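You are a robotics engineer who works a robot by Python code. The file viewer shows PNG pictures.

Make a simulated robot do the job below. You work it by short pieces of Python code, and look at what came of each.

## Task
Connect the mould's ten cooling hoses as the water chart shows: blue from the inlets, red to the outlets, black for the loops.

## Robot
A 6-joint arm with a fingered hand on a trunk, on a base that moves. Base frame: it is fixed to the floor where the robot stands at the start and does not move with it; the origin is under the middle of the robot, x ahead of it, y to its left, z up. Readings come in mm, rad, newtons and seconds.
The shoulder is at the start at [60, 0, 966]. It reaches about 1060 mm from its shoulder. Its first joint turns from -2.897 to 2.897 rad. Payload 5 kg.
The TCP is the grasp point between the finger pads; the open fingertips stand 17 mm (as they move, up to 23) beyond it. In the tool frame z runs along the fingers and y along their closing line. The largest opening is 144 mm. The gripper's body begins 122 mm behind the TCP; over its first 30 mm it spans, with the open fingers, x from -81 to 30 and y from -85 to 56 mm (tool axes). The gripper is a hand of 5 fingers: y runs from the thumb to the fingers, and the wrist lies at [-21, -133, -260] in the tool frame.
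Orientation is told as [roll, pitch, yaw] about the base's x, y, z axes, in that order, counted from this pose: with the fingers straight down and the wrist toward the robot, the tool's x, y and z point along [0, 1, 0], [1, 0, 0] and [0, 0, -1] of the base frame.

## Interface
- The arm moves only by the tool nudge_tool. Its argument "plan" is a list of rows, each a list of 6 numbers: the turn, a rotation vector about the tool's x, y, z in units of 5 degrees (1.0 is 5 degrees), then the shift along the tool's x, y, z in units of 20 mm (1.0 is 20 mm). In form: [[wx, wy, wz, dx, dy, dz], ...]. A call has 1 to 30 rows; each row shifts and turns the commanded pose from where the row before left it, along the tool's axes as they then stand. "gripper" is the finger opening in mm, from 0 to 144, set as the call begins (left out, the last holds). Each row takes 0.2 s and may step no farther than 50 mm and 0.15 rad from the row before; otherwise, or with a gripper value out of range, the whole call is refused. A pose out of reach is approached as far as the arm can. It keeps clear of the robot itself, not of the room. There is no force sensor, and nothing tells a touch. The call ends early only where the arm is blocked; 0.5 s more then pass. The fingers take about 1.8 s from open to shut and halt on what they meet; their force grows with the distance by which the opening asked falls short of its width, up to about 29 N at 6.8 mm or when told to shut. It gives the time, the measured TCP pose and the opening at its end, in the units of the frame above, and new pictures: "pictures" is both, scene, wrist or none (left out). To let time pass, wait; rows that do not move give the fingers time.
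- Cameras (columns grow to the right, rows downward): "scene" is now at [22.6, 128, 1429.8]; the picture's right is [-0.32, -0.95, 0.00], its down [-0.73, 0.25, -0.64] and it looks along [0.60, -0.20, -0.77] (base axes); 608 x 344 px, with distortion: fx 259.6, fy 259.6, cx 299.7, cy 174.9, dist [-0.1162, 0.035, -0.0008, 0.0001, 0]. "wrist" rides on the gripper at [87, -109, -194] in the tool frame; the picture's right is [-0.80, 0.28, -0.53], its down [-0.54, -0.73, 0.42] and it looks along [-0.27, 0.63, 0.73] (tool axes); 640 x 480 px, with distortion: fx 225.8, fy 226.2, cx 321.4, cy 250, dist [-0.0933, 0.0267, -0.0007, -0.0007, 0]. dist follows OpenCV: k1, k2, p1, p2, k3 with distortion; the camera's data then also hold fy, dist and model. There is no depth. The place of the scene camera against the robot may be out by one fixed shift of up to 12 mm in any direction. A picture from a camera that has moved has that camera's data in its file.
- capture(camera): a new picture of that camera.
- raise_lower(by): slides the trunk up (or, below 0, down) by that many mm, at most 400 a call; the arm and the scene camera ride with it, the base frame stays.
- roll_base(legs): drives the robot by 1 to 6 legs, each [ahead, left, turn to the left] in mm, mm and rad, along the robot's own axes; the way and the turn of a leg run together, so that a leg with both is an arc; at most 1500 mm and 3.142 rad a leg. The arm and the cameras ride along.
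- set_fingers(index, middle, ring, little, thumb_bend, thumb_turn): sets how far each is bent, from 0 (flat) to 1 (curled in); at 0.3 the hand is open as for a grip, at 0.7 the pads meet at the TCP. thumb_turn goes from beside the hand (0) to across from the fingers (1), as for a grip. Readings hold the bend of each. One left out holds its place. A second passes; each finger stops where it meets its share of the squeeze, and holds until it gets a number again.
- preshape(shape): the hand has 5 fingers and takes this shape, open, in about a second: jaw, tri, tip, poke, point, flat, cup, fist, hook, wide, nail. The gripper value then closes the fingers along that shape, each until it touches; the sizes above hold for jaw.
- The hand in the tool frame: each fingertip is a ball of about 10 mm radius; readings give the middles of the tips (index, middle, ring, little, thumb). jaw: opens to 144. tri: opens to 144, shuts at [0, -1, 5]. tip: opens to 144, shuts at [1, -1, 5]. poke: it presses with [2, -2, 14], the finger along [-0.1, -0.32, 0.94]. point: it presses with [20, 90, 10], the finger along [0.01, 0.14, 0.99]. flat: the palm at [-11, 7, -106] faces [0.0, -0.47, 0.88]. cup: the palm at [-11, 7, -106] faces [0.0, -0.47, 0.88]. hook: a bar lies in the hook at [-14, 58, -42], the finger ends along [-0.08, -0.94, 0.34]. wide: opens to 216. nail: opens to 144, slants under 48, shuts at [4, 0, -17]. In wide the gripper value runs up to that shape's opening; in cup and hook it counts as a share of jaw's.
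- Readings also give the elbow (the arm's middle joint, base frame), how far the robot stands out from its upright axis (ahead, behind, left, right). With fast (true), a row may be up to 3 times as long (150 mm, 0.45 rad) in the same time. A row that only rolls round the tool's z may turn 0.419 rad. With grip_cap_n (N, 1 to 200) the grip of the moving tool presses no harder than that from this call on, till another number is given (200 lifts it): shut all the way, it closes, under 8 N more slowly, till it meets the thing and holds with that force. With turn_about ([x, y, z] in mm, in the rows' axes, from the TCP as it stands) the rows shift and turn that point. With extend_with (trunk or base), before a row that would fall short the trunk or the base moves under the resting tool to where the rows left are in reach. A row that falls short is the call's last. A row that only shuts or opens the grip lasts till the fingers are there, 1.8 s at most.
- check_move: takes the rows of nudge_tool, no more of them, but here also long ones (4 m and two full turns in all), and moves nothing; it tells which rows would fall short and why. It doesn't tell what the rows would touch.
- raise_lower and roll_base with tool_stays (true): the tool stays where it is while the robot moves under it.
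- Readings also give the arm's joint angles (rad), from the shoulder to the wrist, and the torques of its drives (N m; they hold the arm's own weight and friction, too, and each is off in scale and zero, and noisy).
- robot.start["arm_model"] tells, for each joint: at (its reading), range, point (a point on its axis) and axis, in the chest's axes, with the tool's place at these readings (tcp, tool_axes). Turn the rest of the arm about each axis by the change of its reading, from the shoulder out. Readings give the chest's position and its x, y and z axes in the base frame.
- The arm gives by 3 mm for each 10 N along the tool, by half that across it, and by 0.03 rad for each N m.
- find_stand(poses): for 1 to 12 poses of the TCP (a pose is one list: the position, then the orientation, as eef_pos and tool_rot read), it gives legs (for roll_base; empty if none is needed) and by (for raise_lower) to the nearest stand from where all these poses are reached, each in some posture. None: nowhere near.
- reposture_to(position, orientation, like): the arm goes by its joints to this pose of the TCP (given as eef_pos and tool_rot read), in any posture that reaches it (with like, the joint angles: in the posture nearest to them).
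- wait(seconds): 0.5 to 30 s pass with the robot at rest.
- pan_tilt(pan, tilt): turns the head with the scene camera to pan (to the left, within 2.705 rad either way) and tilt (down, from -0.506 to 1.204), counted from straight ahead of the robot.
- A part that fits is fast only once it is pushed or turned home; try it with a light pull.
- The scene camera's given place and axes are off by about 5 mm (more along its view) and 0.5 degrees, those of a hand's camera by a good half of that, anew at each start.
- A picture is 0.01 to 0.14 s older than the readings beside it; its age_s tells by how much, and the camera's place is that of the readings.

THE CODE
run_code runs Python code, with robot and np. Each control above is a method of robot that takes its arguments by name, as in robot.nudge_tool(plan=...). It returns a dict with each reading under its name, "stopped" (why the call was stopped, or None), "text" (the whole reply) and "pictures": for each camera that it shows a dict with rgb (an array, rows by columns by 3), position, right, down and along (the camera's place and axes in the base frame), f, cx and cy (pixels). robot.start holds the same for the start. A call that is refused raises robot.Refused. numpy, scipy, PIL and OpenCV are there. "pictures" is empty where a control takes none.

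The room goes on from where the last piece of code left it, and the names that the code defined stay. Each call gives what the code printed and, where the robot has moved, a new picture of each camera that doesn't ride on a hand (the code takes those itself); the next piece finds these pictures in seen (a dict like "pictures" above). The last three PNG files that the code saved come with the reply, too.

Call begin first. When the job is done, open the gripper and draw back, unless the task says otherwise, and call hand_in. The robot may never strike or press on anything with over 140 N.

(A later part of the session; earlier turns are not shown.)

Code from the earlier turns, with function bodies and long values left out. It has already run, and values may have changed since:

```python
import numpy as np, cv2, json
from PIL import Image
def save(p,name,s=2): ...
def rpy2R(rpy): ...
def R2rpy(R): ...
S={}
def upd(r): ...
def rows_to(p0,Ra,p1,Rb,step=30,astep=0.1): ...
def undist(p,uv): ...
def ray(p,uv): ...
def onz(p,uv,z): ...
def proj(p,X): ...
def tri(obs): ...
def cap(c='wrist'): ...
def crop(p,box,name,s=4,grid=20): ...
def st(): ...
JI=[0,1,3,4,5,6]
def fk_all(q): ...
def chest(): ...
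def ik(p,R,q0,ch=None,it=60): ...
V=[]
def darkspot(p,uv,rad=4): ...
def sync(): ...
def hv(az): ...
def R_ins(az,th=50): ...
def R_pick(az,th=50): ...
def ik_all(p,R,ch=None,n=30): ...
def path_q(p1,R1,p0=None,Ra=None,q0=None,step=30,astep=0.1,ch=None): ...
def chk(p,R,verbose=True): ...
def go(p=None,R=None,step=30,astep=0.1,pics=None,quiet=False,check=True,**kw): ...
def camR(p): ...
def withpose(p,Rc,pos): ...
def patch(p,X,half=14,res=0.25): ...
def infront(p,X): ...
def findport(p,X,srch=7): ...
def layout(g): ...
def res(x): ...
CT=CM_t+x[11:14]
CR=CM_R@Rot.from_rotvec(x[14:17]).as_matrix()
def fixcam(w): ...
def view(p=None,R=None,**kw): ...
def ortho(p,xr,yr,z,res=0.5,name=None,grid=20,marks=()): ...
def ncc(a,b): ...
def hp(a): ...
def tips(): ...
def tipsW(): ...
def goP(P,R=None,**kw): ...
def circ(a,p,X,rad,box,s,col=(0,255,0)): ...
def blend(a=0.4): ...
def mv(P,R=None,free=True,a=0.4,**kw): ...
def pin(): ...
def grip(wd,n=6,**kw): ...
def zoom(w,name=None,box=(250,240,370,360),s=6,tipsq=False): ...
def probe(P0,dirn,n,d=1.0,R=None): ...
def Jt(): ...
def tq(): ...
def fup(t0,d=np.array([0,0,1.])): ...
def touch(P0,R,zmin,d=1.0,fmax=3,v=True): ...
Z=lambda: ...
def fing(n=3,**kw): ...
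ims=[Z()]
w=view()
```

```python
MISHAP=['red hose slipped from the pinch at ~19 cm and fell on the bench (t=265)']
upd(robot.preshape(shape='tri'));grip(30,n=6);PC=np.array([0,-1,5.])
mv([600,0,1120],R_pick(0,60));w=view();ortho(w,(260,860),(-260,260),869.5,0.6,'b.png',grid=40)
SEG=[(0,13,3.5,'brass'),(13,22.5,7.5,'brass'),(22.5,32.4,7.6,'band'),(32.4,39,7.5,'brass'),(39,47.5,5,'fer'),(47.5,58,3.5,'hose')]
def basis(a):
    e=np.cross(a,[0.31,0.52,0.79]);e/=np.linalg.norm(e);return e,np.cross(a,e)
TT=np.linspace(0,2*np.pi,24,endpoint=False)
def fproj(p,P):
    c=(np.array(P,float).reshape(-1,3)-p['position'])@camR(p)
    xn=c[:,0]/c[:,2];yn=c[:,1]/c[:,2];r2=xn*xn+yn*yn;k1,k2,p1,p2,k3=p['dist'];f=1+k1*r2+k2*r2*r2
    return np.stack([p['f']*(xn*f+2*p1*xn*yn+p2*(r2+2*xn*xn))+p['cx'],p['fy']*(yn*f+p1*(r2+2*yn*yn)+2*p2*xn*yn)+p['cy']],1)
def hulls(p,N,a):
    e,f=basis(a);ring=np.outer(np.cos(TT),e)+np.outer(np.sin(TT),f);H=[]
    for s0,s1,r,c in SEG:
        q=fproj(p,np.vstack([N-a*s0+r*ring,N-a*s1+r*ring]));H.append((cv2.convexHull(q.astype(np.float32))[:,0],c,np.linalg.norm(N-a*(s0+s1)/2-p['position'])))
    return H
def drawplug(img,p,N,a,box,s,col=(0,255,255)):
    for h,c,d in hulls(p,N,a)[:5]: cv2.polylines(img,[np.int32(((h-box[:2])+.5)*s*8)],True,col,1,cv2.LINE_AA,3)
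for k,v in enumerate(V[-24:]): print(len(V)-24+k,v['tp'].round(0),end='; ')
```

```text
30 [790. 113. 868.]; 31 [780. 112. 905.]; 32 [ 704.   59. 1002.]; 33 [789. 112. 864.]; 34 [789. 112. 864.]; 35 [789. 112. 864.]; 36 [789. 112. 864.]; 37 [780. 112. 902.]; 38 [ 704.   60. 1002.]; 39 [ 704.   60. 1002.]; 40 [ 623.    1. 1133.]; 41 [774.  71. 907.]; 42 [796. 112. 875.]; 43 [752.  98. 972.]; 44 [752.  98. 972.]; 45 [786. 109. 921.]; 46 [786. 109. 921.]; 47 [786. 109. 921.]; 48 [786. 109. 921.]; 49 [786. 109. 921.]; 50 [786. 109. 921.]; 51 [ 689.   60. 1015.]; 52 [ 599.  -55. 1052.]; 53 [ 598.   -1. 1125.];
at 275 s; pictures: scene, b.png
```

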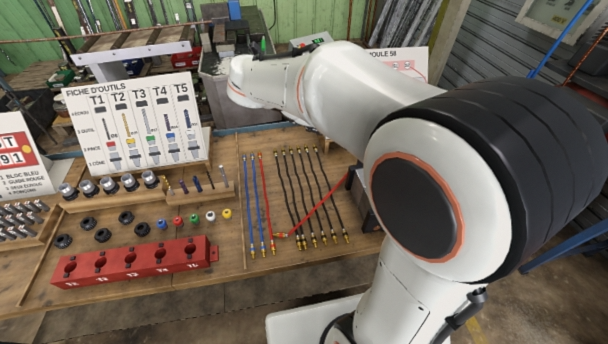

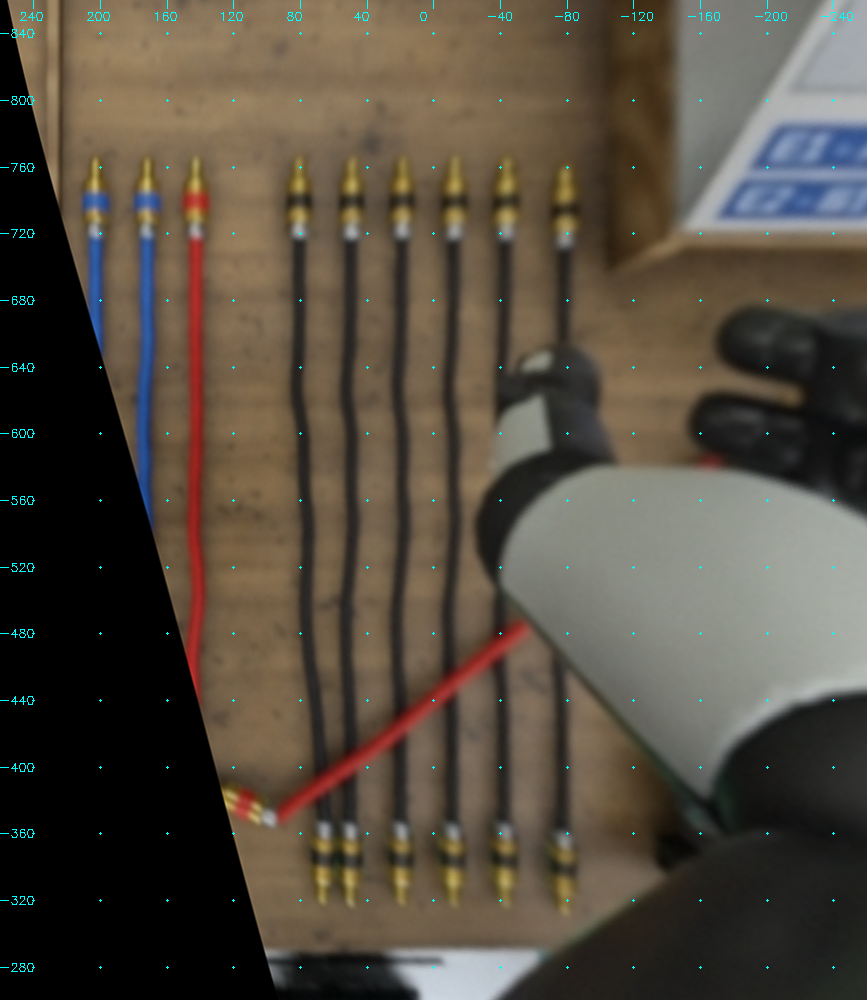

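```python
mv([560,-120,1080],R_ins(-60,50));w=view();ortho(w,(300,720),(-260,200),869.5,0.5,'b.png',grid=40);save(w,'a.png',1.5)
```

```text
at 281 s; pictures: scene, b.png, a.png
```

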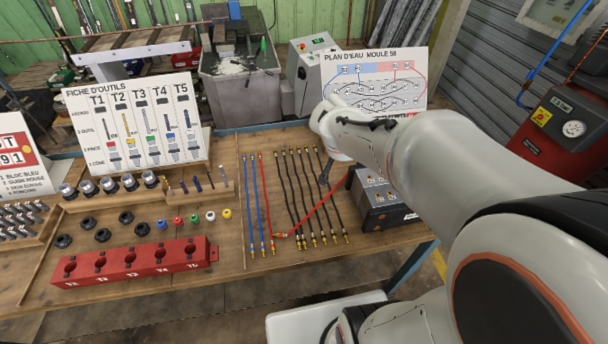

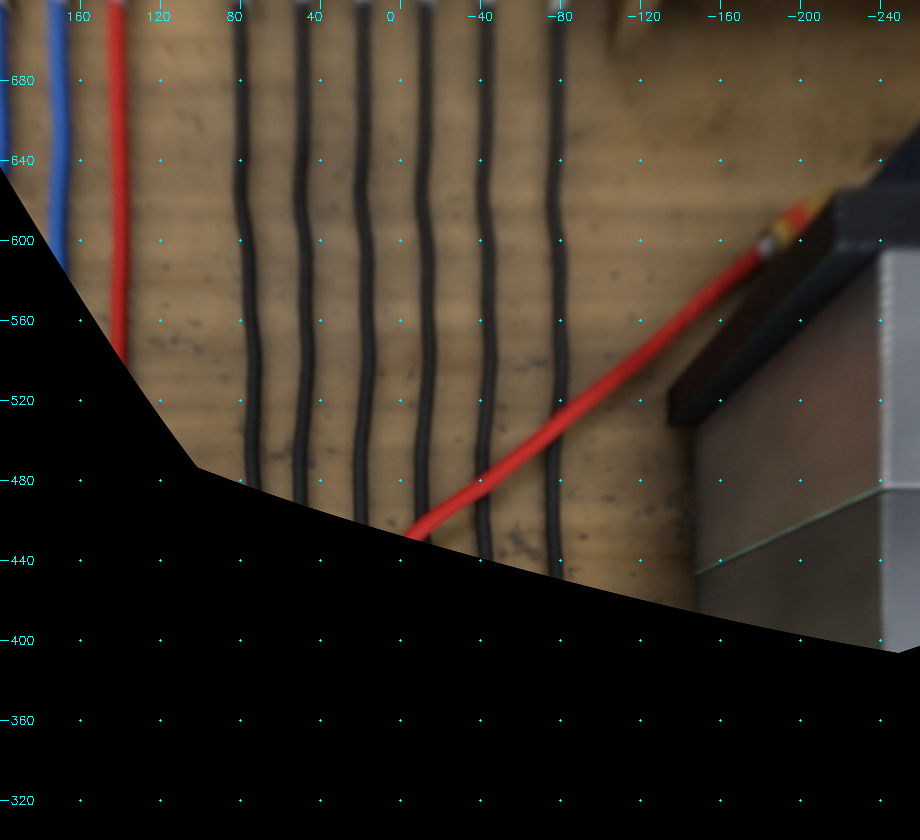

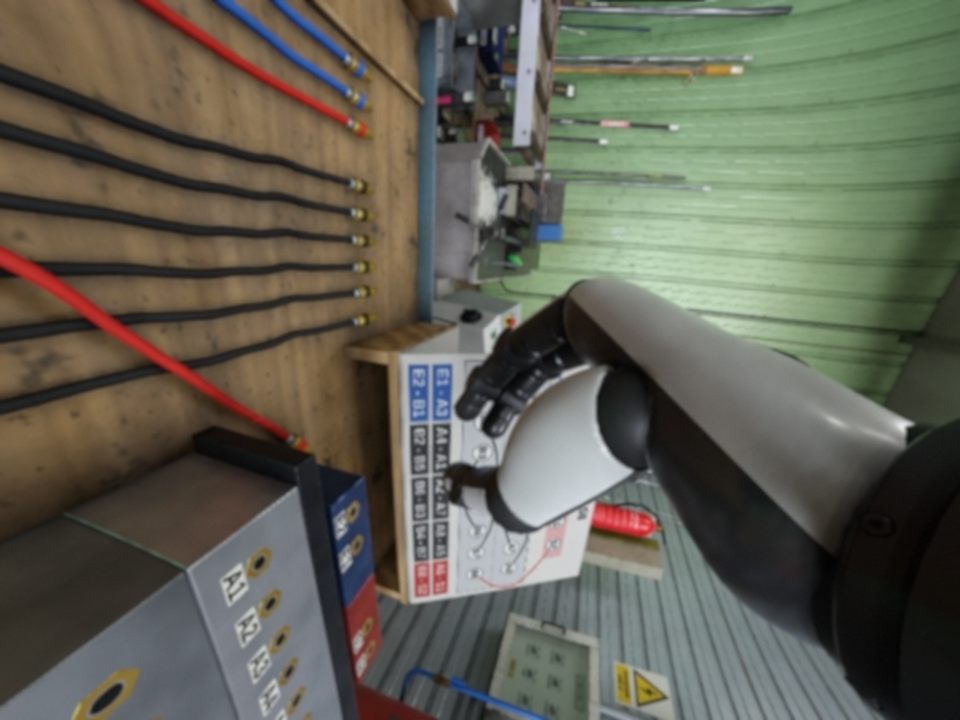

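```python
SS=3
def rendmask(p,N,a,box):
    W,H=box[2]-box[0],box[3]-box[1];lab=np.zeros((H*SS,W*SS,4),np.uint8)
    col={'brass':(255,0,0,0),'band':(0,255,0,0),'fer':(0,0,255,0),'hose':(0,0,0,255)}
    for h,c,d in sorted(hulls(p,N,a),key=lambda t:-t[2]):
        cv2.fillConvexPoly(lab,np.int32(np.round((((h-box[:2])+.5)*SS-.5)*16)),col[c],cv2.LINE_AA,4)
    return cv2.resize(lab.astype(np.float32)/255,(W,H),interpolation=cv2.INTER_AREA)
def capsule_mask(p,A,B,r,box):
    W,H=box[2]-box[0],box[3]-box[1];m=np.zeros((H*SS,W*SS),np.uint8);Q=[]
    for X in (A,B):
        e,f=basis((X-p['position'])/np.linalg.norm(X-p['position']));Q.append(fproj(p,X+r*(np.outer(np.cos(TT),e)+np.outer(np.sin(TT),f))))
    h=cv2.convexHull(np.vstack(Q).astype(np.float32))[:,0]
    cv2.fillConvexPoly(m,np.int32(np.round((((h-box[:2])+.5)*SS-.5)*16)),255,cv2.LINE_AA,4)
    return cv2.resize(m.astype(np.float32)/255,(W,H),interpolation=cv2.INTER_AREA)
def feat(I):
    m=I.mean(-1)+30;return np.stack([((I[...,0]+I[...,1])/2-I[...,2])/m*2.0,(I[...,0]-I[...,1])/m*1.5,np.log(m)*0.45],-1)
BAND={'red':(150,28,30),'blue':(45,85,165),'black':(28,28,30)}
def fitplug(p,f,x0,sig,colour,occ=None,iters=3,prior=None,pad=9,blur=1.1):
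    # f(x)->(N,a); sig: finite-difference steps
    x=np.array(x0,float);sig=np.array(sig,float)
    for it in range(iters):
        N,a=f(x);q=np.vstack([h[0] for h in hulls(p,N,a)[:5]])
        box=np.int32(np.r_[np.maximum(q.min(0)-pad,0),np.minimum(q.max(0)+pad,p['rgb'].shape[1::-1])])
        I=p['rgb'][box[1]:box[3],box[0]:box[2]];M=rendmask(p,N,a,box)
        O=np.zeros(I.shape[:2],np.float32)
        for A,B,r in (occ or []):O=np.maximum(O,capsule_mask(p,A,B,r,box))
        hole=cv2.dilate((M.sum(-1)>0.1).astype(np.uint8),np.ones((6,6),np.uint8))
        bg=cv2.inpaint(np.ascontiguousarray(I),hole,3,cv2.INPAINT_TELEA).astype(np.float32)
        wt=(1-np.clip(cv2.GaussianBlur(O,(0,0),1.2)*2,0,1))*cv2.dilate((M[...,:3].sum(-1)>0.1).astype(np.uint8),np.ones((9,9),np.uint8))*(1-cv2.GaussianBlur(M[...,3],(0,0),1))
        I=I.astype(np.float32);cols=np.array([(140,110,35),BAND[colour],(125,125,130),BAND[colour]],np.float32)
        if it>0:
            for k in range(3):
                m=(cv2.GaussianBlur(M[...,k],(0,0),blur)>0.85)*wt
                if m.sum()>6:cols[k]=(I*m[...,None]).sum((0,1))/m.sum()
        F=feat(I);bl=blur if it else blur*1.0
        def rs(x):
            M=cv2.GaussianBlur(rendmask(p,*f(x),box),(0,0),bl);J=M@cols+(1-M.sum(-1,keepdims=True))*bg
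            r=((feat(J)-F)*wt[...,None]).ravel()
            return r if prior is None else np.r_[r,prior(x)]
        for k in range(6):
            r=rs(x);J=np.stack([(rs(x+sig[i]*np.eye(len(x))[i])-rs(x-sig[i]*np.eye(len(x))[i]))/2 for i in range(len(x))],1)
            d=-np.linalg.solve(J.T@J+0.05*np.eye(len(x)),J.T@r);d=np.clip(d,-4,4)
            if (rs(x+d*sig)**2).sum()<(r**2).sum():x=x+d*sig
            else:x=x+0.3*d*sig
    return x,float(np.sqrt((rs(x)**2).sum()/wt.sum()))
def fit_flat(p,N0,az,colour,z=869.5,occ=None):
    f=lambda x:(np.array([x[0],x[1],z]),hv(x[2]))
    return fitplug(p,f,[N0[0],N0[1],az],[.5,.5,1.],colour,occ)
def showfit(p,N,a,s=8,half=40):
    c=fproj(p,N-a*24)[0];box=np.int32(np.r_[c-half,c-half+2*half]);box[2:]=box[:2]+2*half;im=crop(p,box,None,s,0);drawplug(im,p,N,a,box,s);return im
def thumbocc(v,t,ip=None):
    t=np.array(t,float);W=lambda X:v['tp']+v['tR']@X
    return [(W(t),W(t+np.array([0,-22,-8.])),10.5),(W(np.array([5,-55,-50.])),W(np.array([5,-55,-80.])),24)]
ims=[]
v=V[41];p=fixcam(v);x,e=fit_flat(p,[820,113],0,'red');print(x,e);ims.append(showfit(p,np.r_[x[:2],869.5],hv(x[2]),5))
v=V[28];p=fixcam(v);print(v['tp']);x,e=fit_flat(p,[813,113],0,'red',occ=thumbocc(v,[2.9,-17.3,-17.6]));print(x,e);N=np.r_[x[:2],869.5];ims.append(showfit(p,N,hv(x[2]),5));print(v['tR'].T@(N-28*hv(x[2])-v['tp']))
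def a_tool(th,ps):
    th,ps=np.radians([th,ps]);return np.array([np.sin(th)*np.cos(ps),np.sin(ps),np.cos(th)*np.cos(ps)])
def toolcam(v): return withpose(v,CR,CT)
def fit_hand(v,ti,tt,colour,th0=50,s0=28,ps0=0,q0=None,psig=3.,iters=4):
    ti=np.array(ti,float);tt=np.array(tt,float);mid=(ti+tt)/2;p=toolcam(v)
    def f(x):
        a=a_tool(x[0],x[1]);d=np.array([-np.cos(np.radians(x[0])),0,np.sin(np.radians(x[0]))])
        return mid+np.array([0,x[4],0])+d*x[3]+a*x[2],a
    occ=[(tt,tt+np.array([0,-22,-8.]),10.5),(np.array([5,-55,-50.]),np.array([5,-55,-80.]),24),(ti+[0,2,0],ti+np.array([3,20,-14.]),9)]
    x,e=fitplug(p,f,[th0,ps0,s0,2 if q0 is None else q0,0],[2,1,.5,.7,.4],colour,occ,iters,prior=lambda x:np.array([x[1]/psig,x[4]/0.5])*1.0)
    return x,e,f(x),p
for k,ti,tt,th in [(42,[4.7,13.9,-15.2],[3.1,-17,-18.5],70),(50,[5.3,12.1,-16.1],[3,-17.1,-16.8],45)]:
    x,e,(N,a),p=fit_hand(V[k],ti,tt,'red',th);print(k,x,e);ims.append(showfit(p,N,a,5))
Image.fromarray(np.hstack(ims)).save('a.png')
```

```text
[819.57 113.54   0.48] 0.15926547348499298
[789.2 112.3 858.9]
[812.47 116.53   4.02] 0.1400407999753952
[  0.28  -2.35 -11.56]
42 [71.78 -1.56 26.26  8.01 -0.05] 0.14644615219767218
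50 [55.88  0.2  28.61  5.05 -0.01] 0.17200502727862269
at 281 s; pictures: a.png
```

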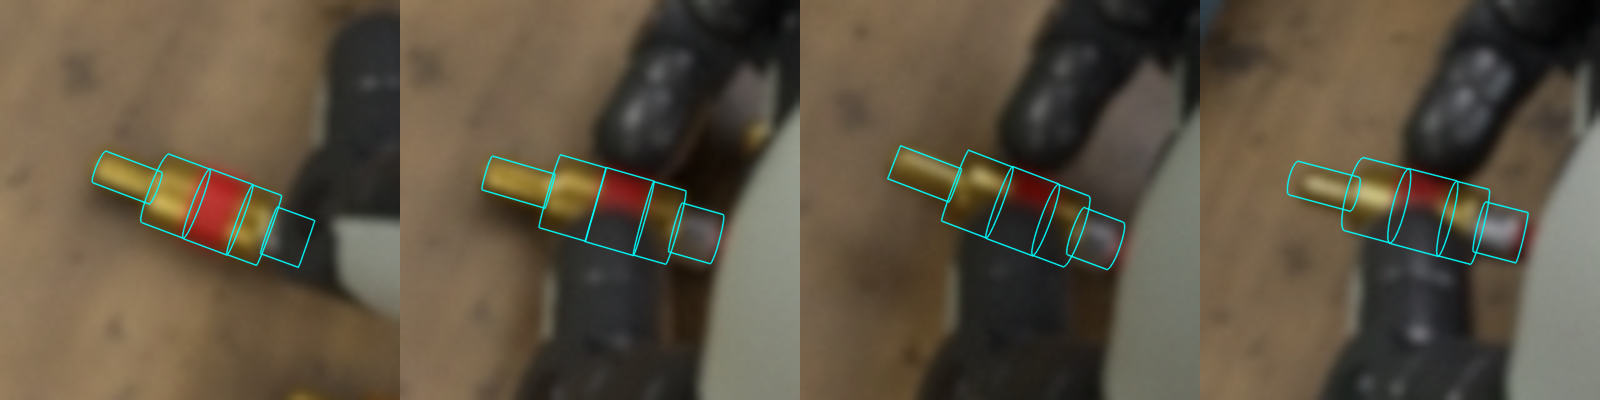

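```python
ims=[]
for k,th in [(32,95),(38,95),(40,105),(51,50)]:
    x,e,(N,a),p=fit_hand(V[k],[4.5,13,-15.5],[2.6,-16.7,-17.6],'red',th,q0=5);print(k,x,e);ims.append(showfit(p,N,a,5))
Image.fromarray(np.hstack(ims)).save('a.png')
```

```text
32 [100.88   0.15  24.47   6.37  -0.01] 0.15473981052032576
38 [86.46 -0.65 25.53 10.16 -0.01] 0.16263736090155467
40 [102.12  -0.5   21.85  10.85  -0.01] 0.14007911052339989
51 [52.27  0.53 29.33  6.15  0.01] 0.2304332792432059
at 281 s; pictures: a.png
```

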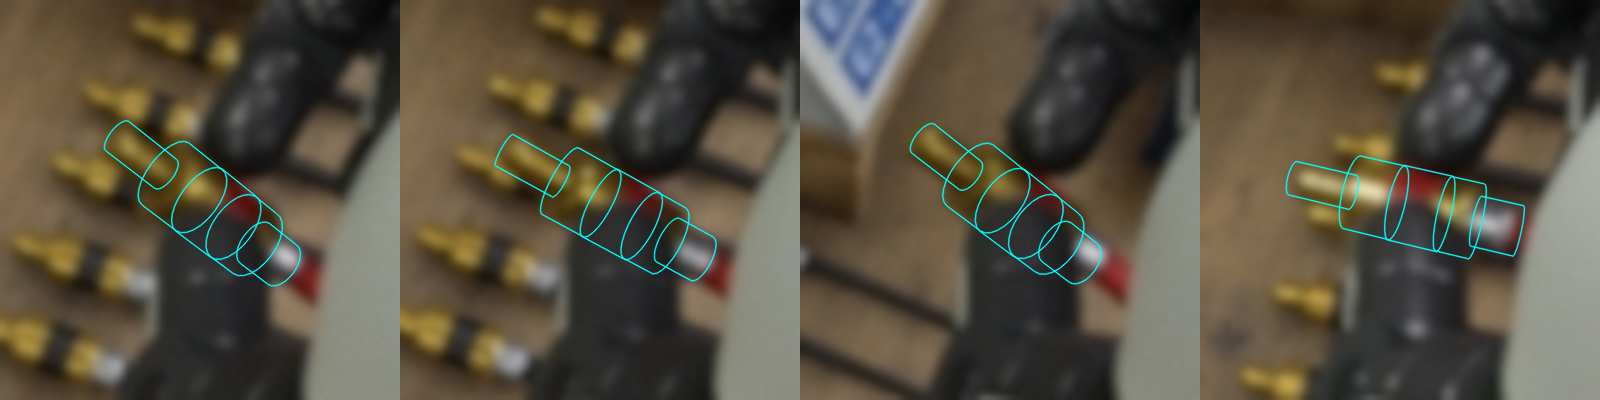

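```python
PCS={'tip':np.array([0.5,-1,5.]),'nail':np.array([3.5,-0.5,-17.]),'tri':np.array([0,-1,5.])}
def shape(sh,wd,cap=None,n=9):
    global PC
    upd(robot.preshape(shape=sh));PC=PCS[sh]
    return grip(wd,n=n,**({'grip_cap_n':cap} if cap else {}))
shape('tip',0,8)
R=R_pick(0,55)
mv([620,60,1080],R);mv([712,120,960],R);mv([712,138,925],R);w=view()
x,e=fit_flat(w,[764,173],0,'blue');print(x,e)
ortho(w,(680,790),(70,220),869.5,0.25,'b.png',grid=10);print(tipsW()[[0,4]],S['r']['joint angles'])
```

```text
[763.46 173.92  -0.08] 0.11902930587530136
[[713.72 131.72 924.02]
 [710.79 147.71 923.75]] [-0.478, 0.651, 0.0, 1.639, -1.396, 1.187, 2.615]
at 297 s; pictures: scene, b.png
```

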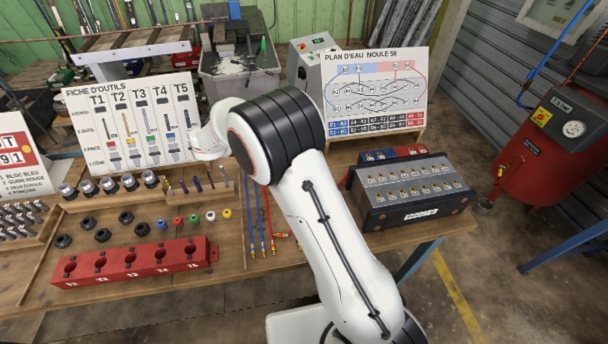

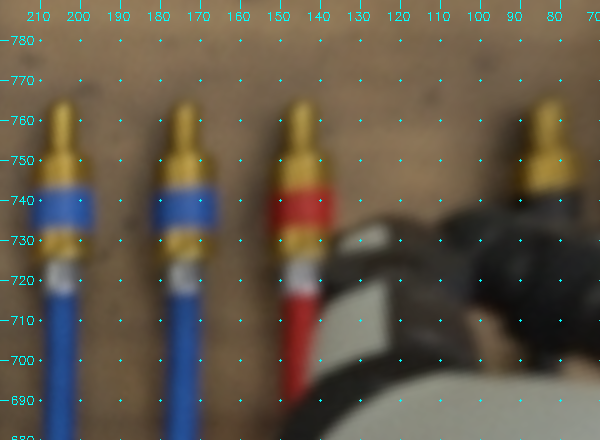

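```python
def seg(A,B,r,n,name): return [(np.array(A,float)+(np.array(B,float)-A)*t,r,name) for t in np.linspace(0,1,n)]
HS=seg([8,35,-85],[-5,-76,-184],27,5,'palmI')+seg([-54,28,-100],[-40,-76,-184],28,5,'palmL')+seg([5,-60,-60],[8,-62,-130],24,3,'thumb')\
  +seg([-21,-76,-184],[-21,-175,-316],44,5,'wrist')+[(np.array([88,-114,-200.]),22,'cam')]+seg([70,-112,-200],[10,-100,-215],10,3,'stalk')\
  +seg([-13,38,-55],[-60,32,-75],13,3,'curled')+[(np.array([10,45,-50.]),12,'idx')]
HP=np.array([h[0] for h in HS]);HR=np.array([h[1] for h in HS]);HN=[h[2] for h in HS]
def dbox(P,lo,hi):
    d=np.maximum(np.maximum(np.array(lo)-P,P-np.array(hi)),0);return np.linalg.norm(d,axis=1)
BOX={'bench':([290,-545,800],[870,1500,862]),'rim':([855,-545,800],[880,1500,890]),'mould':([340,-497,860],[528,-134,973]),'manifold':([535,-442,860],[588,-188,973]),
 'drills':([560,260,860],[610,520,997]),'drillblock':([555,240,860],[615,520,895]),'collets':([450,250,860],[500,560,900]),'red':([300,280,860],[400,800,930]),'wstand':([692,-525,860],[870,-106,948]),'tstand':([735,335,860],[870,900,920])}
def dchart(P,x0,z0,x1,z1,ya,yb):
    A=np.array([x0,z0]);d=np.array([x1-x0,z1-z0]);t=np.clip(((P[:,[0,2]]-A)@d)/(d@d),0,1)
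    e=np.linalg.norm(P[:,[0,2]]-A-t[:,None]*d,axis=1);return np.hypot(e,np.maximum(np.maximum(ya-P[:,1],P[:,1]-yb),0))
def clear(p,R,q=None,ch=None):
    P=p+HP@R.T;r=HR.copy();nm=list(HN)
    if q is not None:
        ch=chest() if ch is None else ch
        T,JP,Ax=fk_all(q);JP=JP@ch[:3,:3].T+ch[:3,3]
        a=seg(JP[4],JP[2],58,6,'forearm')+seg(JP[2],JP[1],70,5,'upper')
        P=np.vstack([P,[h[0] for h in a]]);r=np.r_[r,[h[1] for h in a]];nm+=[h[2] for h in a]
    D={k:dbox(P,*b)-r for k,b in BOX.items()};D['wchart']=dchart(P,693,946,833,1205,-523,-106)-r;D['tchart']=dchart(P,740,915,857,1190,333,900)-r
    k=min(D,key=lambda k:D[k].min());i=D[k].argmin();return round(float(D[k][i]),1),k,nm[i]
def clearP(P,R):
    p=np.array(P,float)-R@PC;Q,E=path_q(p,R);return clear(p,R,Q[-1]),Q[-1][JI],round(E[-1],3)
for th in (55,65,70): print(th,clearP([712,144,877],R_pick(0,th)),clearP([770,130,877],R_pick(0,th)))
```

```text
55 ((2.8, 'drills', 'wrist'), array([-0.49,  0.74,  1.63, -1.43,  1.15,  2.72]), np.float64(0.0)) ((15.9, 'drills', 'wrist'), array([-0.42,  0.85,  1.43, -1.4 ,  1.15,  2.59]), np.float64(0.0))
65 ((14.9, 'drills', 'wrist'), array([-0.46,  0.77,  1.49, -1.26,  1.25,  2.38]), np.float64(0.0)) ((47.1, 'drills', 'wrist'), array([-0.4 ,  0.9 ,  1.27, -1.24,  1.28,  2.25]), np.float64(0.0))
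70 ((23.1, 'drills', 'wrist'), array([-0.44,  0.8 ,  1.4 , -1.19,  1.32,  2.21]), np.float64(0.0)) ((53.6, 'bench', 'thumb'), array([-0.39,  0.94,  1.16, -1.19,  1.37,  2.07]), np.float64(0.0))
at 297 s; pictures: none, as the robot has not moved
```

```python
R=R_pick(0,70);grip(3,n=5)
mv([712,144,925],R);mv([712,144,890],R);mv([712,144,882],R);goP([712,144,877],R,step=3)
goP([740,141,877],R,step=6);goP([768,134,877],R,step=6);mv([765,134,905],R)
shape('nail',24,3)
mv([770,100,925],R);w=view();x,e=fit_flat(w,[816,130],-5,'red');print(x,e)
Image.fromarray(np.hstack([ortho(w,(740,840),(70,190),869.5,0.25,grid=10),showfit(w,np.r_[x[:2],869.5],hv(x[2]),5)])).save('a.png')
```

```text
[812.17 135.02   0.8 ] 0.14267008006572723
at 312 s; pictures: scene, a.png
```

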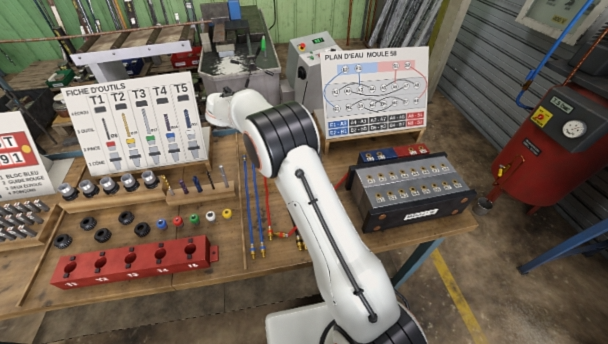

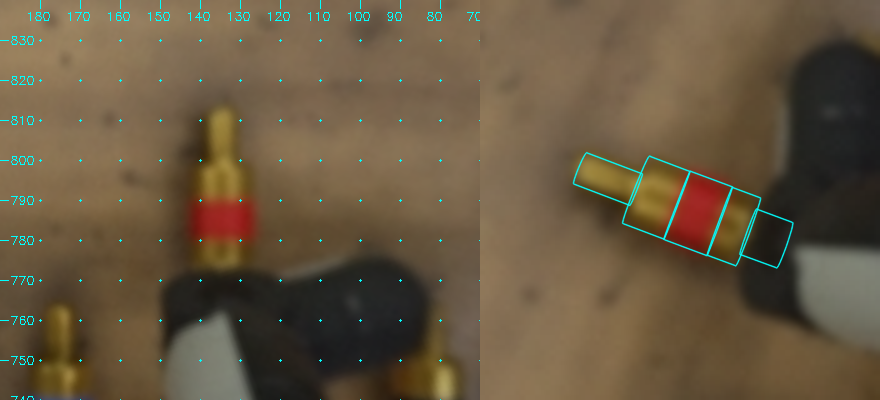

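```python
def hz(colour='red',th=70,s0=35,fit=True):
    w=view();v=V[-1];v['tips']=tips().copy()
    x,e,(N,a),p=fit_hand(v,v['tips'][0],v['tips'][4],colour,th,s0,q0=4,iters=3)
    im=crop(p,(262,236,362,336),None,4,0);im0=im.copy();drawplug(im,p,N,a,np.array([262,236,362,336]),4)
    print('w',S['r']['grip_width'],'gap %.1f'%np.linalg.norm(v['tips'][0]-v['tips'][4]),'fit',x,'%.2f'%e)
    return np.vstack([im0,im])
P=np.array([777,134.6,0.])
mv(P+[0,0,895],R);mv(P+[0,0,885],R)
L=touch(P+[0,0,879],R,865,fmax=2.5)
r=grip(0,n=12,grip_cap_n=2);ims=[hz()]
mv(P+[-3,0,888],R,step=6);ims.append(hz())
mv(P+[-15,-5,915],R,step=8);ims.append(hz())
upd(robot.wait(seconds=4));ims.append(hz())
Image.fromarray(np.hstack(ims)).save('a.png')
```

```text
878:878.6/0.0N 877:878.2/-0.2N 876:877.8/-0.3N 875:875.6/-0.2N 874:875.5/0.5N 873:875.3/-0.0N 872:875.4/-0.2N 871:873.9/0.4N 870:872.2/0.6N 869:871.6/1.1N 868:871.6/2.9N
w 12.5 gap 34.4 fit [68.51 -0.51 35.01  1.82 -0.05] 0.13
w 0.1 gap 19.6 fit [67.8  -0.25 37.81 19.62 -0.02] 0.12
w 0.1 gap 19.6 fit [71.62 -0.1  25.37 15.75 -0.01] 0.05
w 0.1 gap 19.6 fit [73.2  -0.02 24.86 14.67 -0.01] 0.05
at 333 s; pictures: scene, a.png
```

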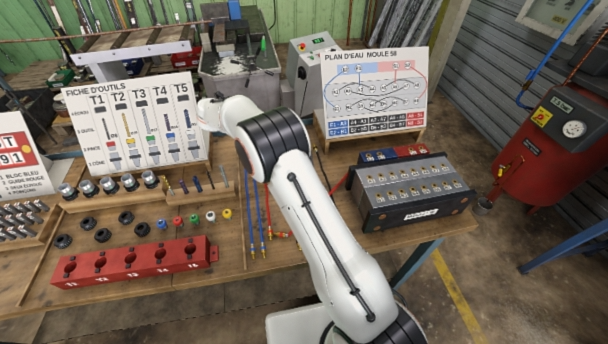

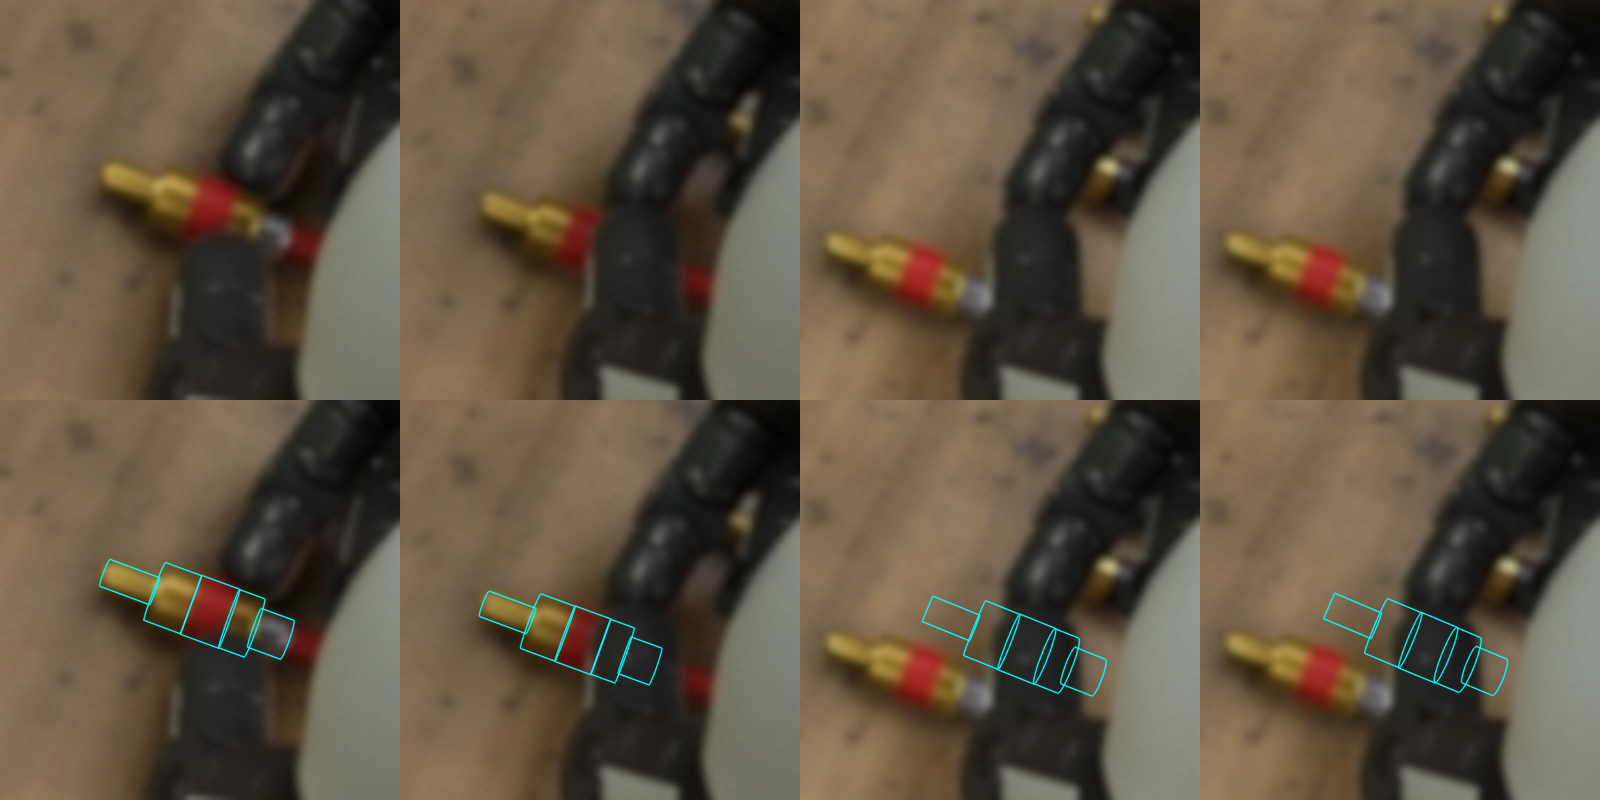

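```python
grip(24,n=6,grip_cap_n=10)
mv([770,100,925],R);w=view();x,e=fit_flat(w,[812,135],0,'red');print(x,e)
P=np.r_[x[:2],0]-35*hv(x[2]);R=R_pick(x[2],70)
mv(P+[0,0,895],R);mv(P+[0,0,885],R)
L=touch(P+[0,0,879],R,865,fmax=1.5)
r=grip(0,n=12,grip_cap_n=5);ims=[hz()]
goP(P+[0,0,872.5],R);r=grip(0,n=6,grip_cap_n=4);ims.append(hz())
mv(P+[-3,0,886],R,step=6);ims.append(hz())
mv(P+[-15,-5,915],R,step=8);ims.append(hz())
Image.fromarray(np.hstack(ims)).save('a.png')
```

```text
[813.27 136.34   1.57] 0.1655346304178238
878:879.1/0.2N 877:878.2/0.1N 876:878.1/0.1N 875:875.7/0.3N 874:874.2/1.0N 873:873.8/0.6N 872:872.1/1.6N
w 9.5 gap 32.6 fit [68.86 -0.63 35.25  2.4  -0.02] 0.14
w 9.5 gap 31.8 fit [68.78  0.16 36.47  1.32 -0.01] 0.14
w 0.0 gap 19.9 fit [68.98  0.77 37.   13.93  0.  ] 0.13
w 0.0 gap 17.1 fit [70.6  -0.04 25.08  8.19  0.  ] 0.05
at 352 s; pictures: scene, a.png
```

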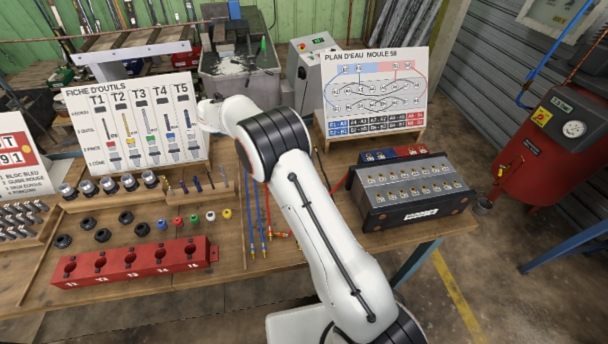

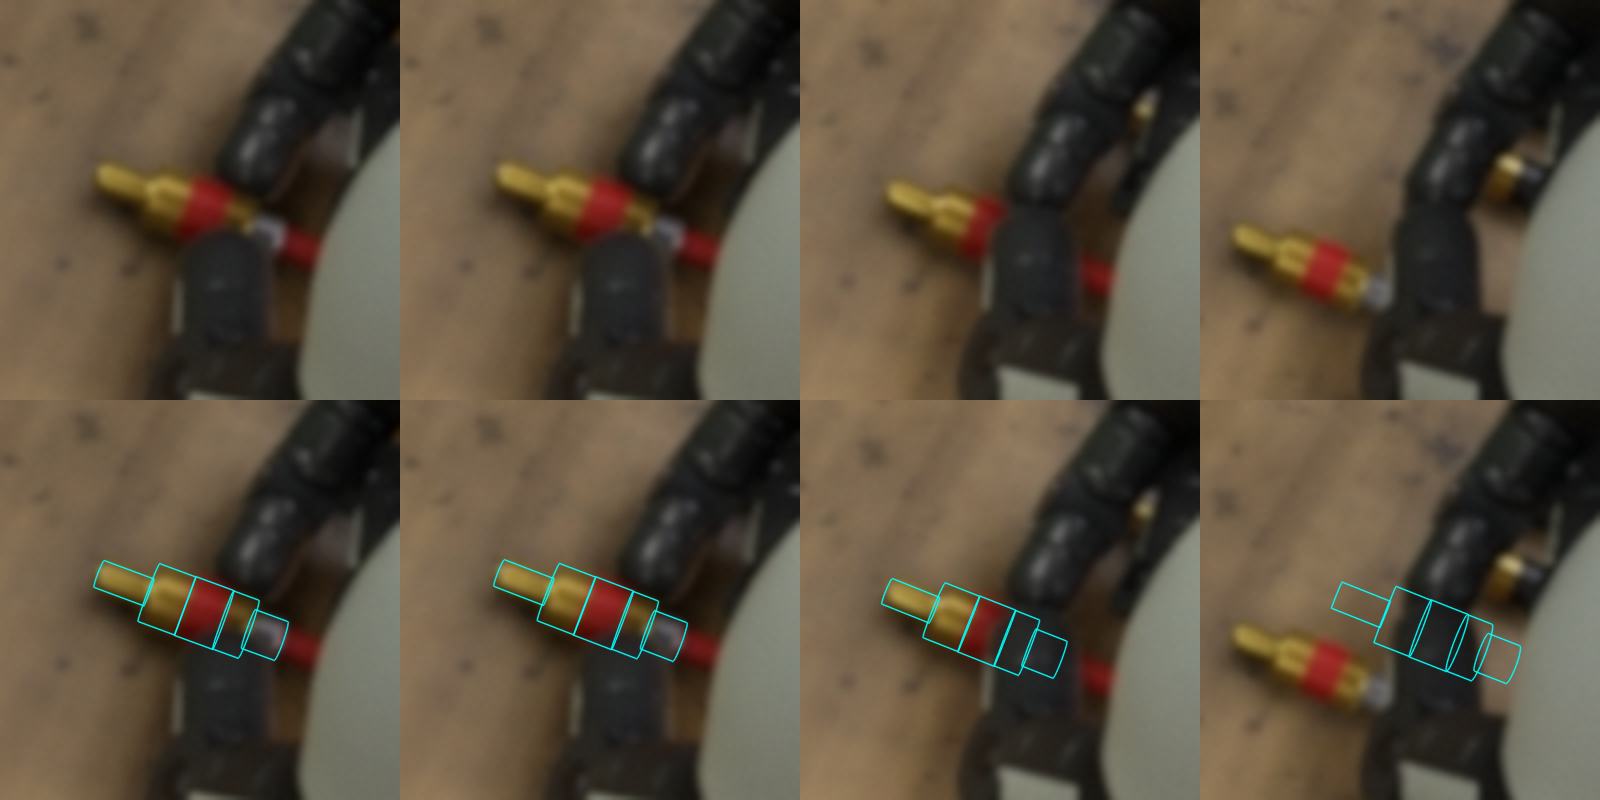

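```python
PL={'N':np.array([813,136.]),'az':0}
def locate(colour='red',th=70):
    N,az=PL['N'],PL['az'];R=R_pick(az,th);n=hv(az);left=np.array([-n[1],n[0],0])
    mv(np.r_[N,925]-45*n-36*left,R);w=view();x,e=fit_flat(w,N,az,colour);PL['N']=x[:2];PL['az']=x[2];return x,e,w
def gap(): t=tips();return np.linalg.norm(t[0]-t[4])
def trial(sh,s,cap,th=70,op=24,fm=1.5,steps=(2,4,6,9,12,16,22),colour='red'):
    if S['r']['shape']!=sh: shape(sh,op,10)
    else: grip(op,n=6,grip_cap_n=10)
    x,e,w=locate(colour,th);P=np.r_[x[:2],0]-s*hv(x[2]);R=R_pick(x[2],th)
    mv(P+[0,0,895],R);mv(P+[0,0,885],R);L=touch(P+[0,0,879],R,865,fmax=fm,v=False)
    r=grip(0,n=14,grip_cap_n=cap);out=['%.1f@%.1f'%(gap(),pin()[2])];z0=872
    upd(robot.wait(seconds=2));out.append('%.1f@%.1f'%(gap(),pin()[2]))
    for dz in steps:
        goP(P+[0,0,z0+dz],R,step=4);out.append('%.1f@%.1f'%(gap(),pin()[2]))
        if gap()<20.5:break
    print(sh,s,cap,th,'plug',x,'touch',np.round(L[-1],1),' '.join(out))
    im=zoom(view(),None,(262,236,362,336),4)
    if gap()>=20.5: goP(P+[0,0,873],R,step=4)
    grip(op,n=6,grip_cap_n=10);mv(P+[0,0,900],R)
    return im
ims=[trial('nail',27,4),trial('nail',33,4),trial('nail',33,10),trial('nail',56,6)]
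Image.fromarray(np.hstack(ims)).save('a.png')
```

```text
nail 27 4 70 plug [811.42 136.16   0.83] touch [871.  872.3   1.6] 32.1@871.8 32.1@871.8 33.0@874.0 33.2@876.2 33.2@877.7 31.6@880.5 31.5@884.7 31.5@888.1 31.5@893.4
nail 33 4 70 plug [811.41 136.89   1.8 ] touch [870.  871.9   1.5] 32.9@872.1 32.9@872.1 32.9@873.2 32.8@876.5 32.8@878.0 32.8@880.8 32.8@883.8 32.8@888.3 32.8@893.7
nail 33 10 70 plug [811.93 140.     4.21] touch [870.  871.9   2.8] 32.5@871.5 32.5@871.5 32.4@876.2 32.4@877.0 32.4@879.8 32.6@882.0 32.6@885.6 32.6@888.6 31.1@895.3
nail 56 6 70 plug [812.33 140.93   4.28] touch [877.  878.5   2.7] 20.7@878.0 21.3@878.0 21.3@877.5 21.3@877.6 21.3@878.2 22.5@881.4 22.5@883.4 22.5@888.5 22.5@893.6
at 446 s; pictures: scene, a.png
```

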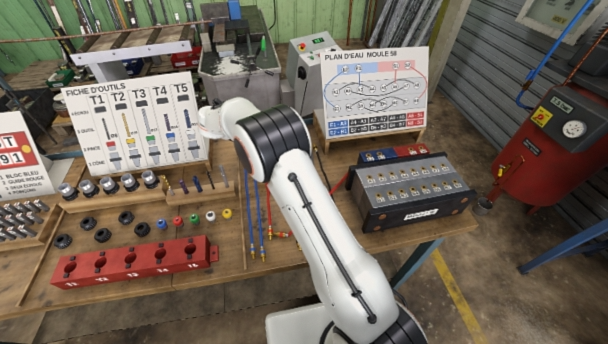

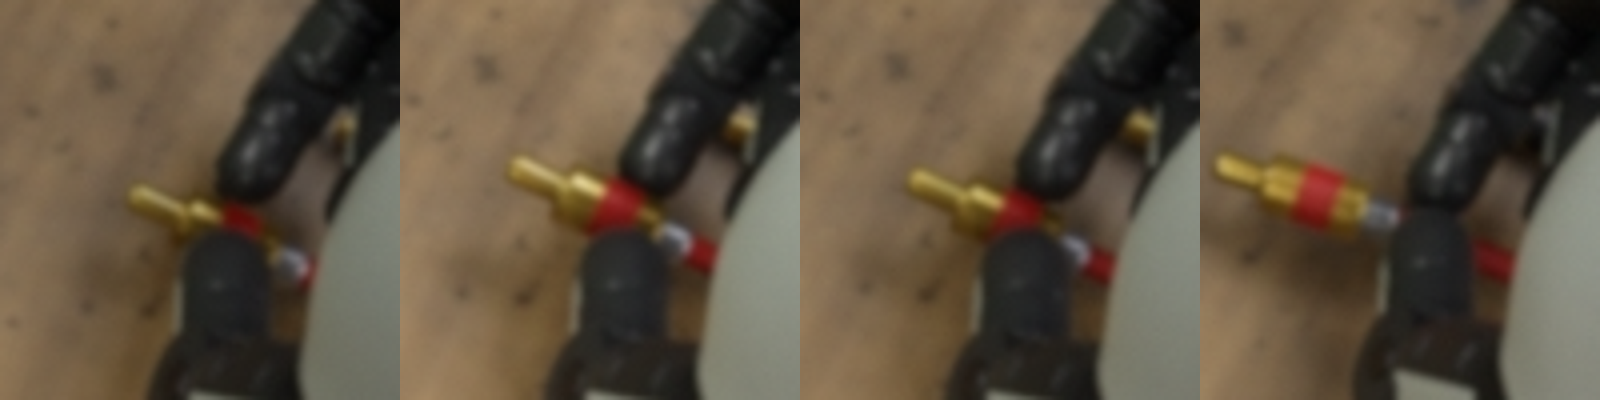

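```python
x,e,w=locate();print(x)
o=ortho(w,(640,840),(70,220),866,0.25,'b.png',grid=10)
```

```text
[814.76 141.52   4.86]
at 447 s; pictures: scene, b.png
```

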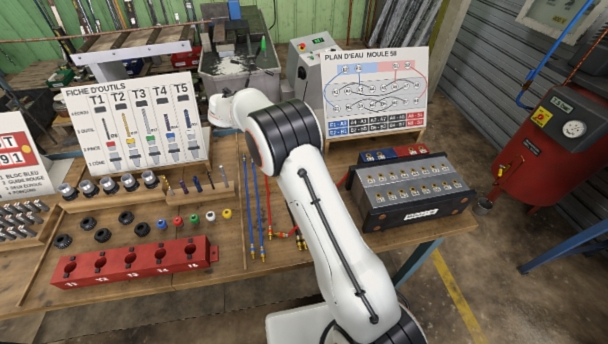

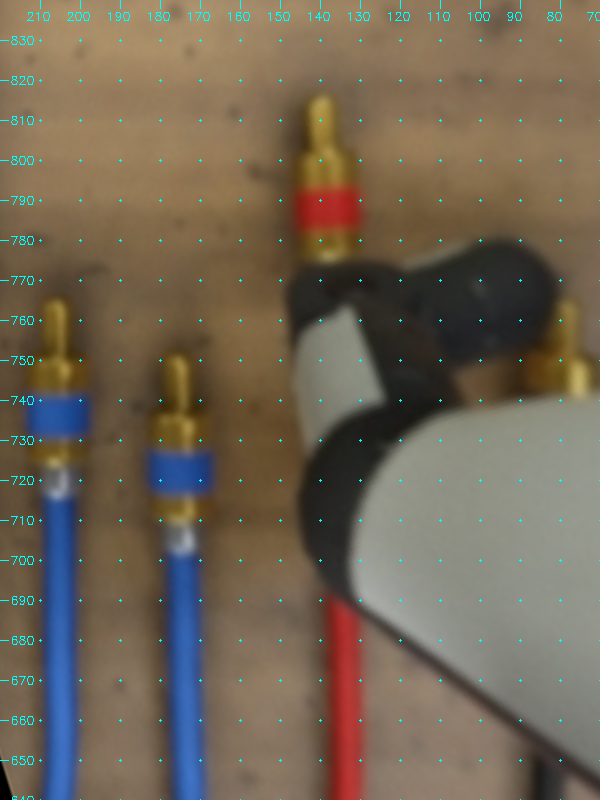

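```python
P=np.r_[x[:2],0]-53*hv(x[2]);R=R_pick(x[2],70)
mv(P+[0,0,895],R);mv(P+[0,0,885],R);L=touch(P+[0,0,879],R,865,fmax=1.8)
r=grip(0,n=14,grip_cap_n=6);print(gap(),pin())
goP(P+[0,0,884],R,step=4);r=grip(0,n=4,grip_cap_n=15);print(gap(),pin());Z=lambda:zoom(view(),None,(242,226,362,346),3.4);ims=[Z()]
mv([730,110,940],R,step=12);ims.append(Z());print(gap())
mv([640,60,980],R_pick(30,70),step=12,astep=0.05);ims.append(Z());print(gap())
mv([600,60,1000],R_pick(75,70),step=12,astep=0.05);ims.append(Z());print(gap());st()
Image.fromarray(np.hstack(ims)).save('a.png');s=cap('scene');crop(s,(200,100,400,270),'b.png',5);
```

```text
878:878.5/0.3N 877:878.1/2.0N
21.311733857197073 [761.15 137.61 878.17]
21.042100655590446 [761.25 136.81 883.27]
21.042100655590446
21.694469341286037
18.342573429047516
t 467.0 p [598.6  60.9 983. ] cmd [600.2  61.7 982.9] rot [0.351, -0.003, -0.261] dR [ 0. -0.  0.] w 0.0 q [0.028, 0.115, 0.0, 2.171, 0.688, 0.218, -0.387]
at 468 s; pictures: scene, a.png, b.png
```

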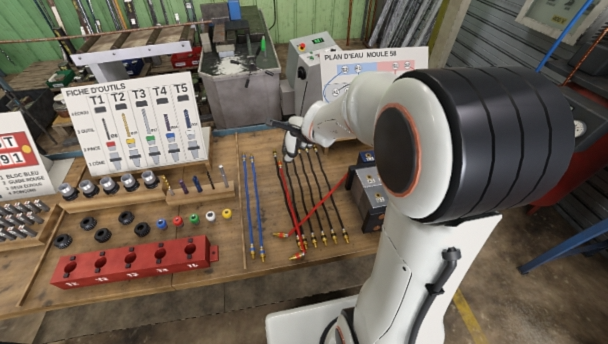

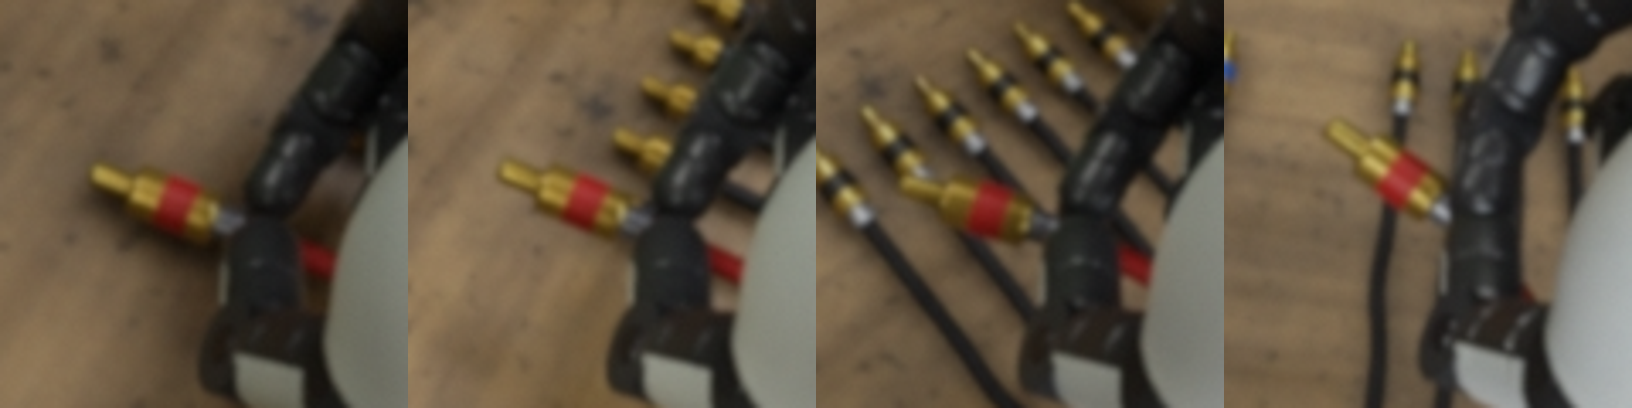

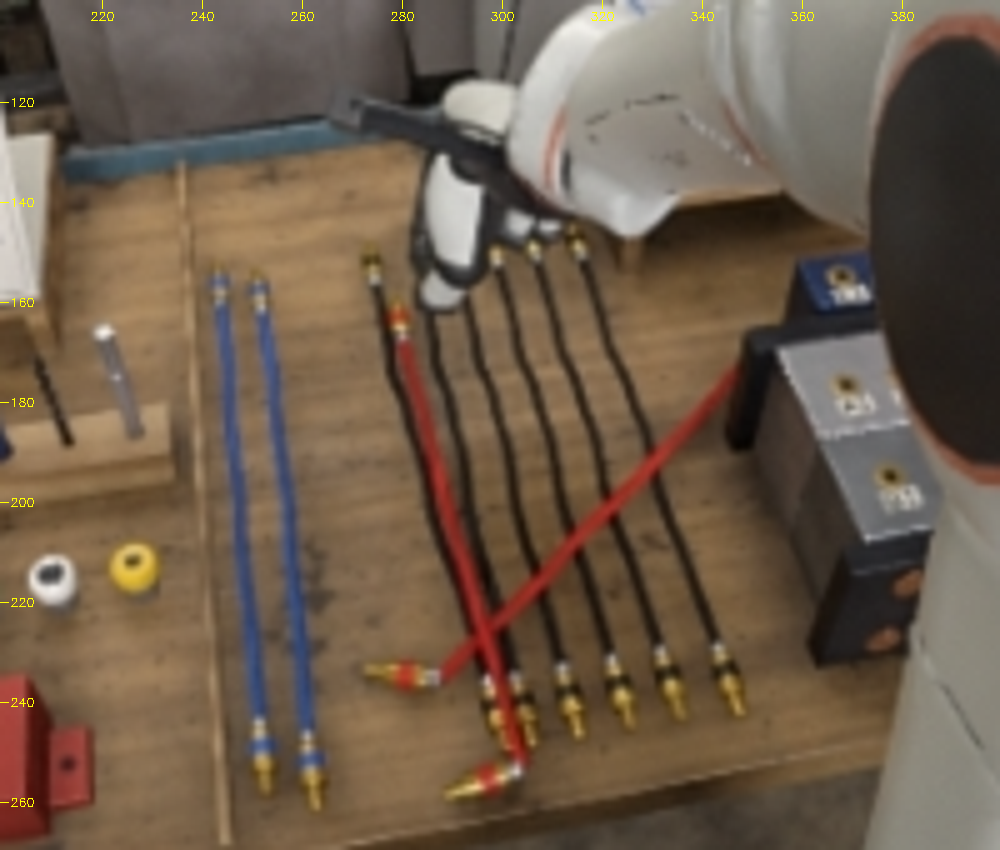

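```python
MISHAP.append('second red hose twisted out of the pinch at ~12 cm and fell on the bench (t=467)')
grip(24,n=4,grip_cap_n=10)
mv([600,20,1040],R_pick(0,60));
r=upd(robot.roll_base(legs=[[-170,0,0]]));sync()
mv([500,40,1010],R_ins(-50,50));w=view();st();ortho(w,(270,560),(-110,220),868,0.3,'b.png',grid=20);
```

```text
t 483.6 p [ 509.9   27.5 1002.9] cmd [ 510.1   28.1 1002.2] rot [-0.873, 0.001, 0.696] dR [-0.  0. -0.] w 24.3 q [-0.188, 0.239, 0.0, 2.115, -2.402, 0.384, 1.285]
at 484 s; pictures: scene, b.png
```

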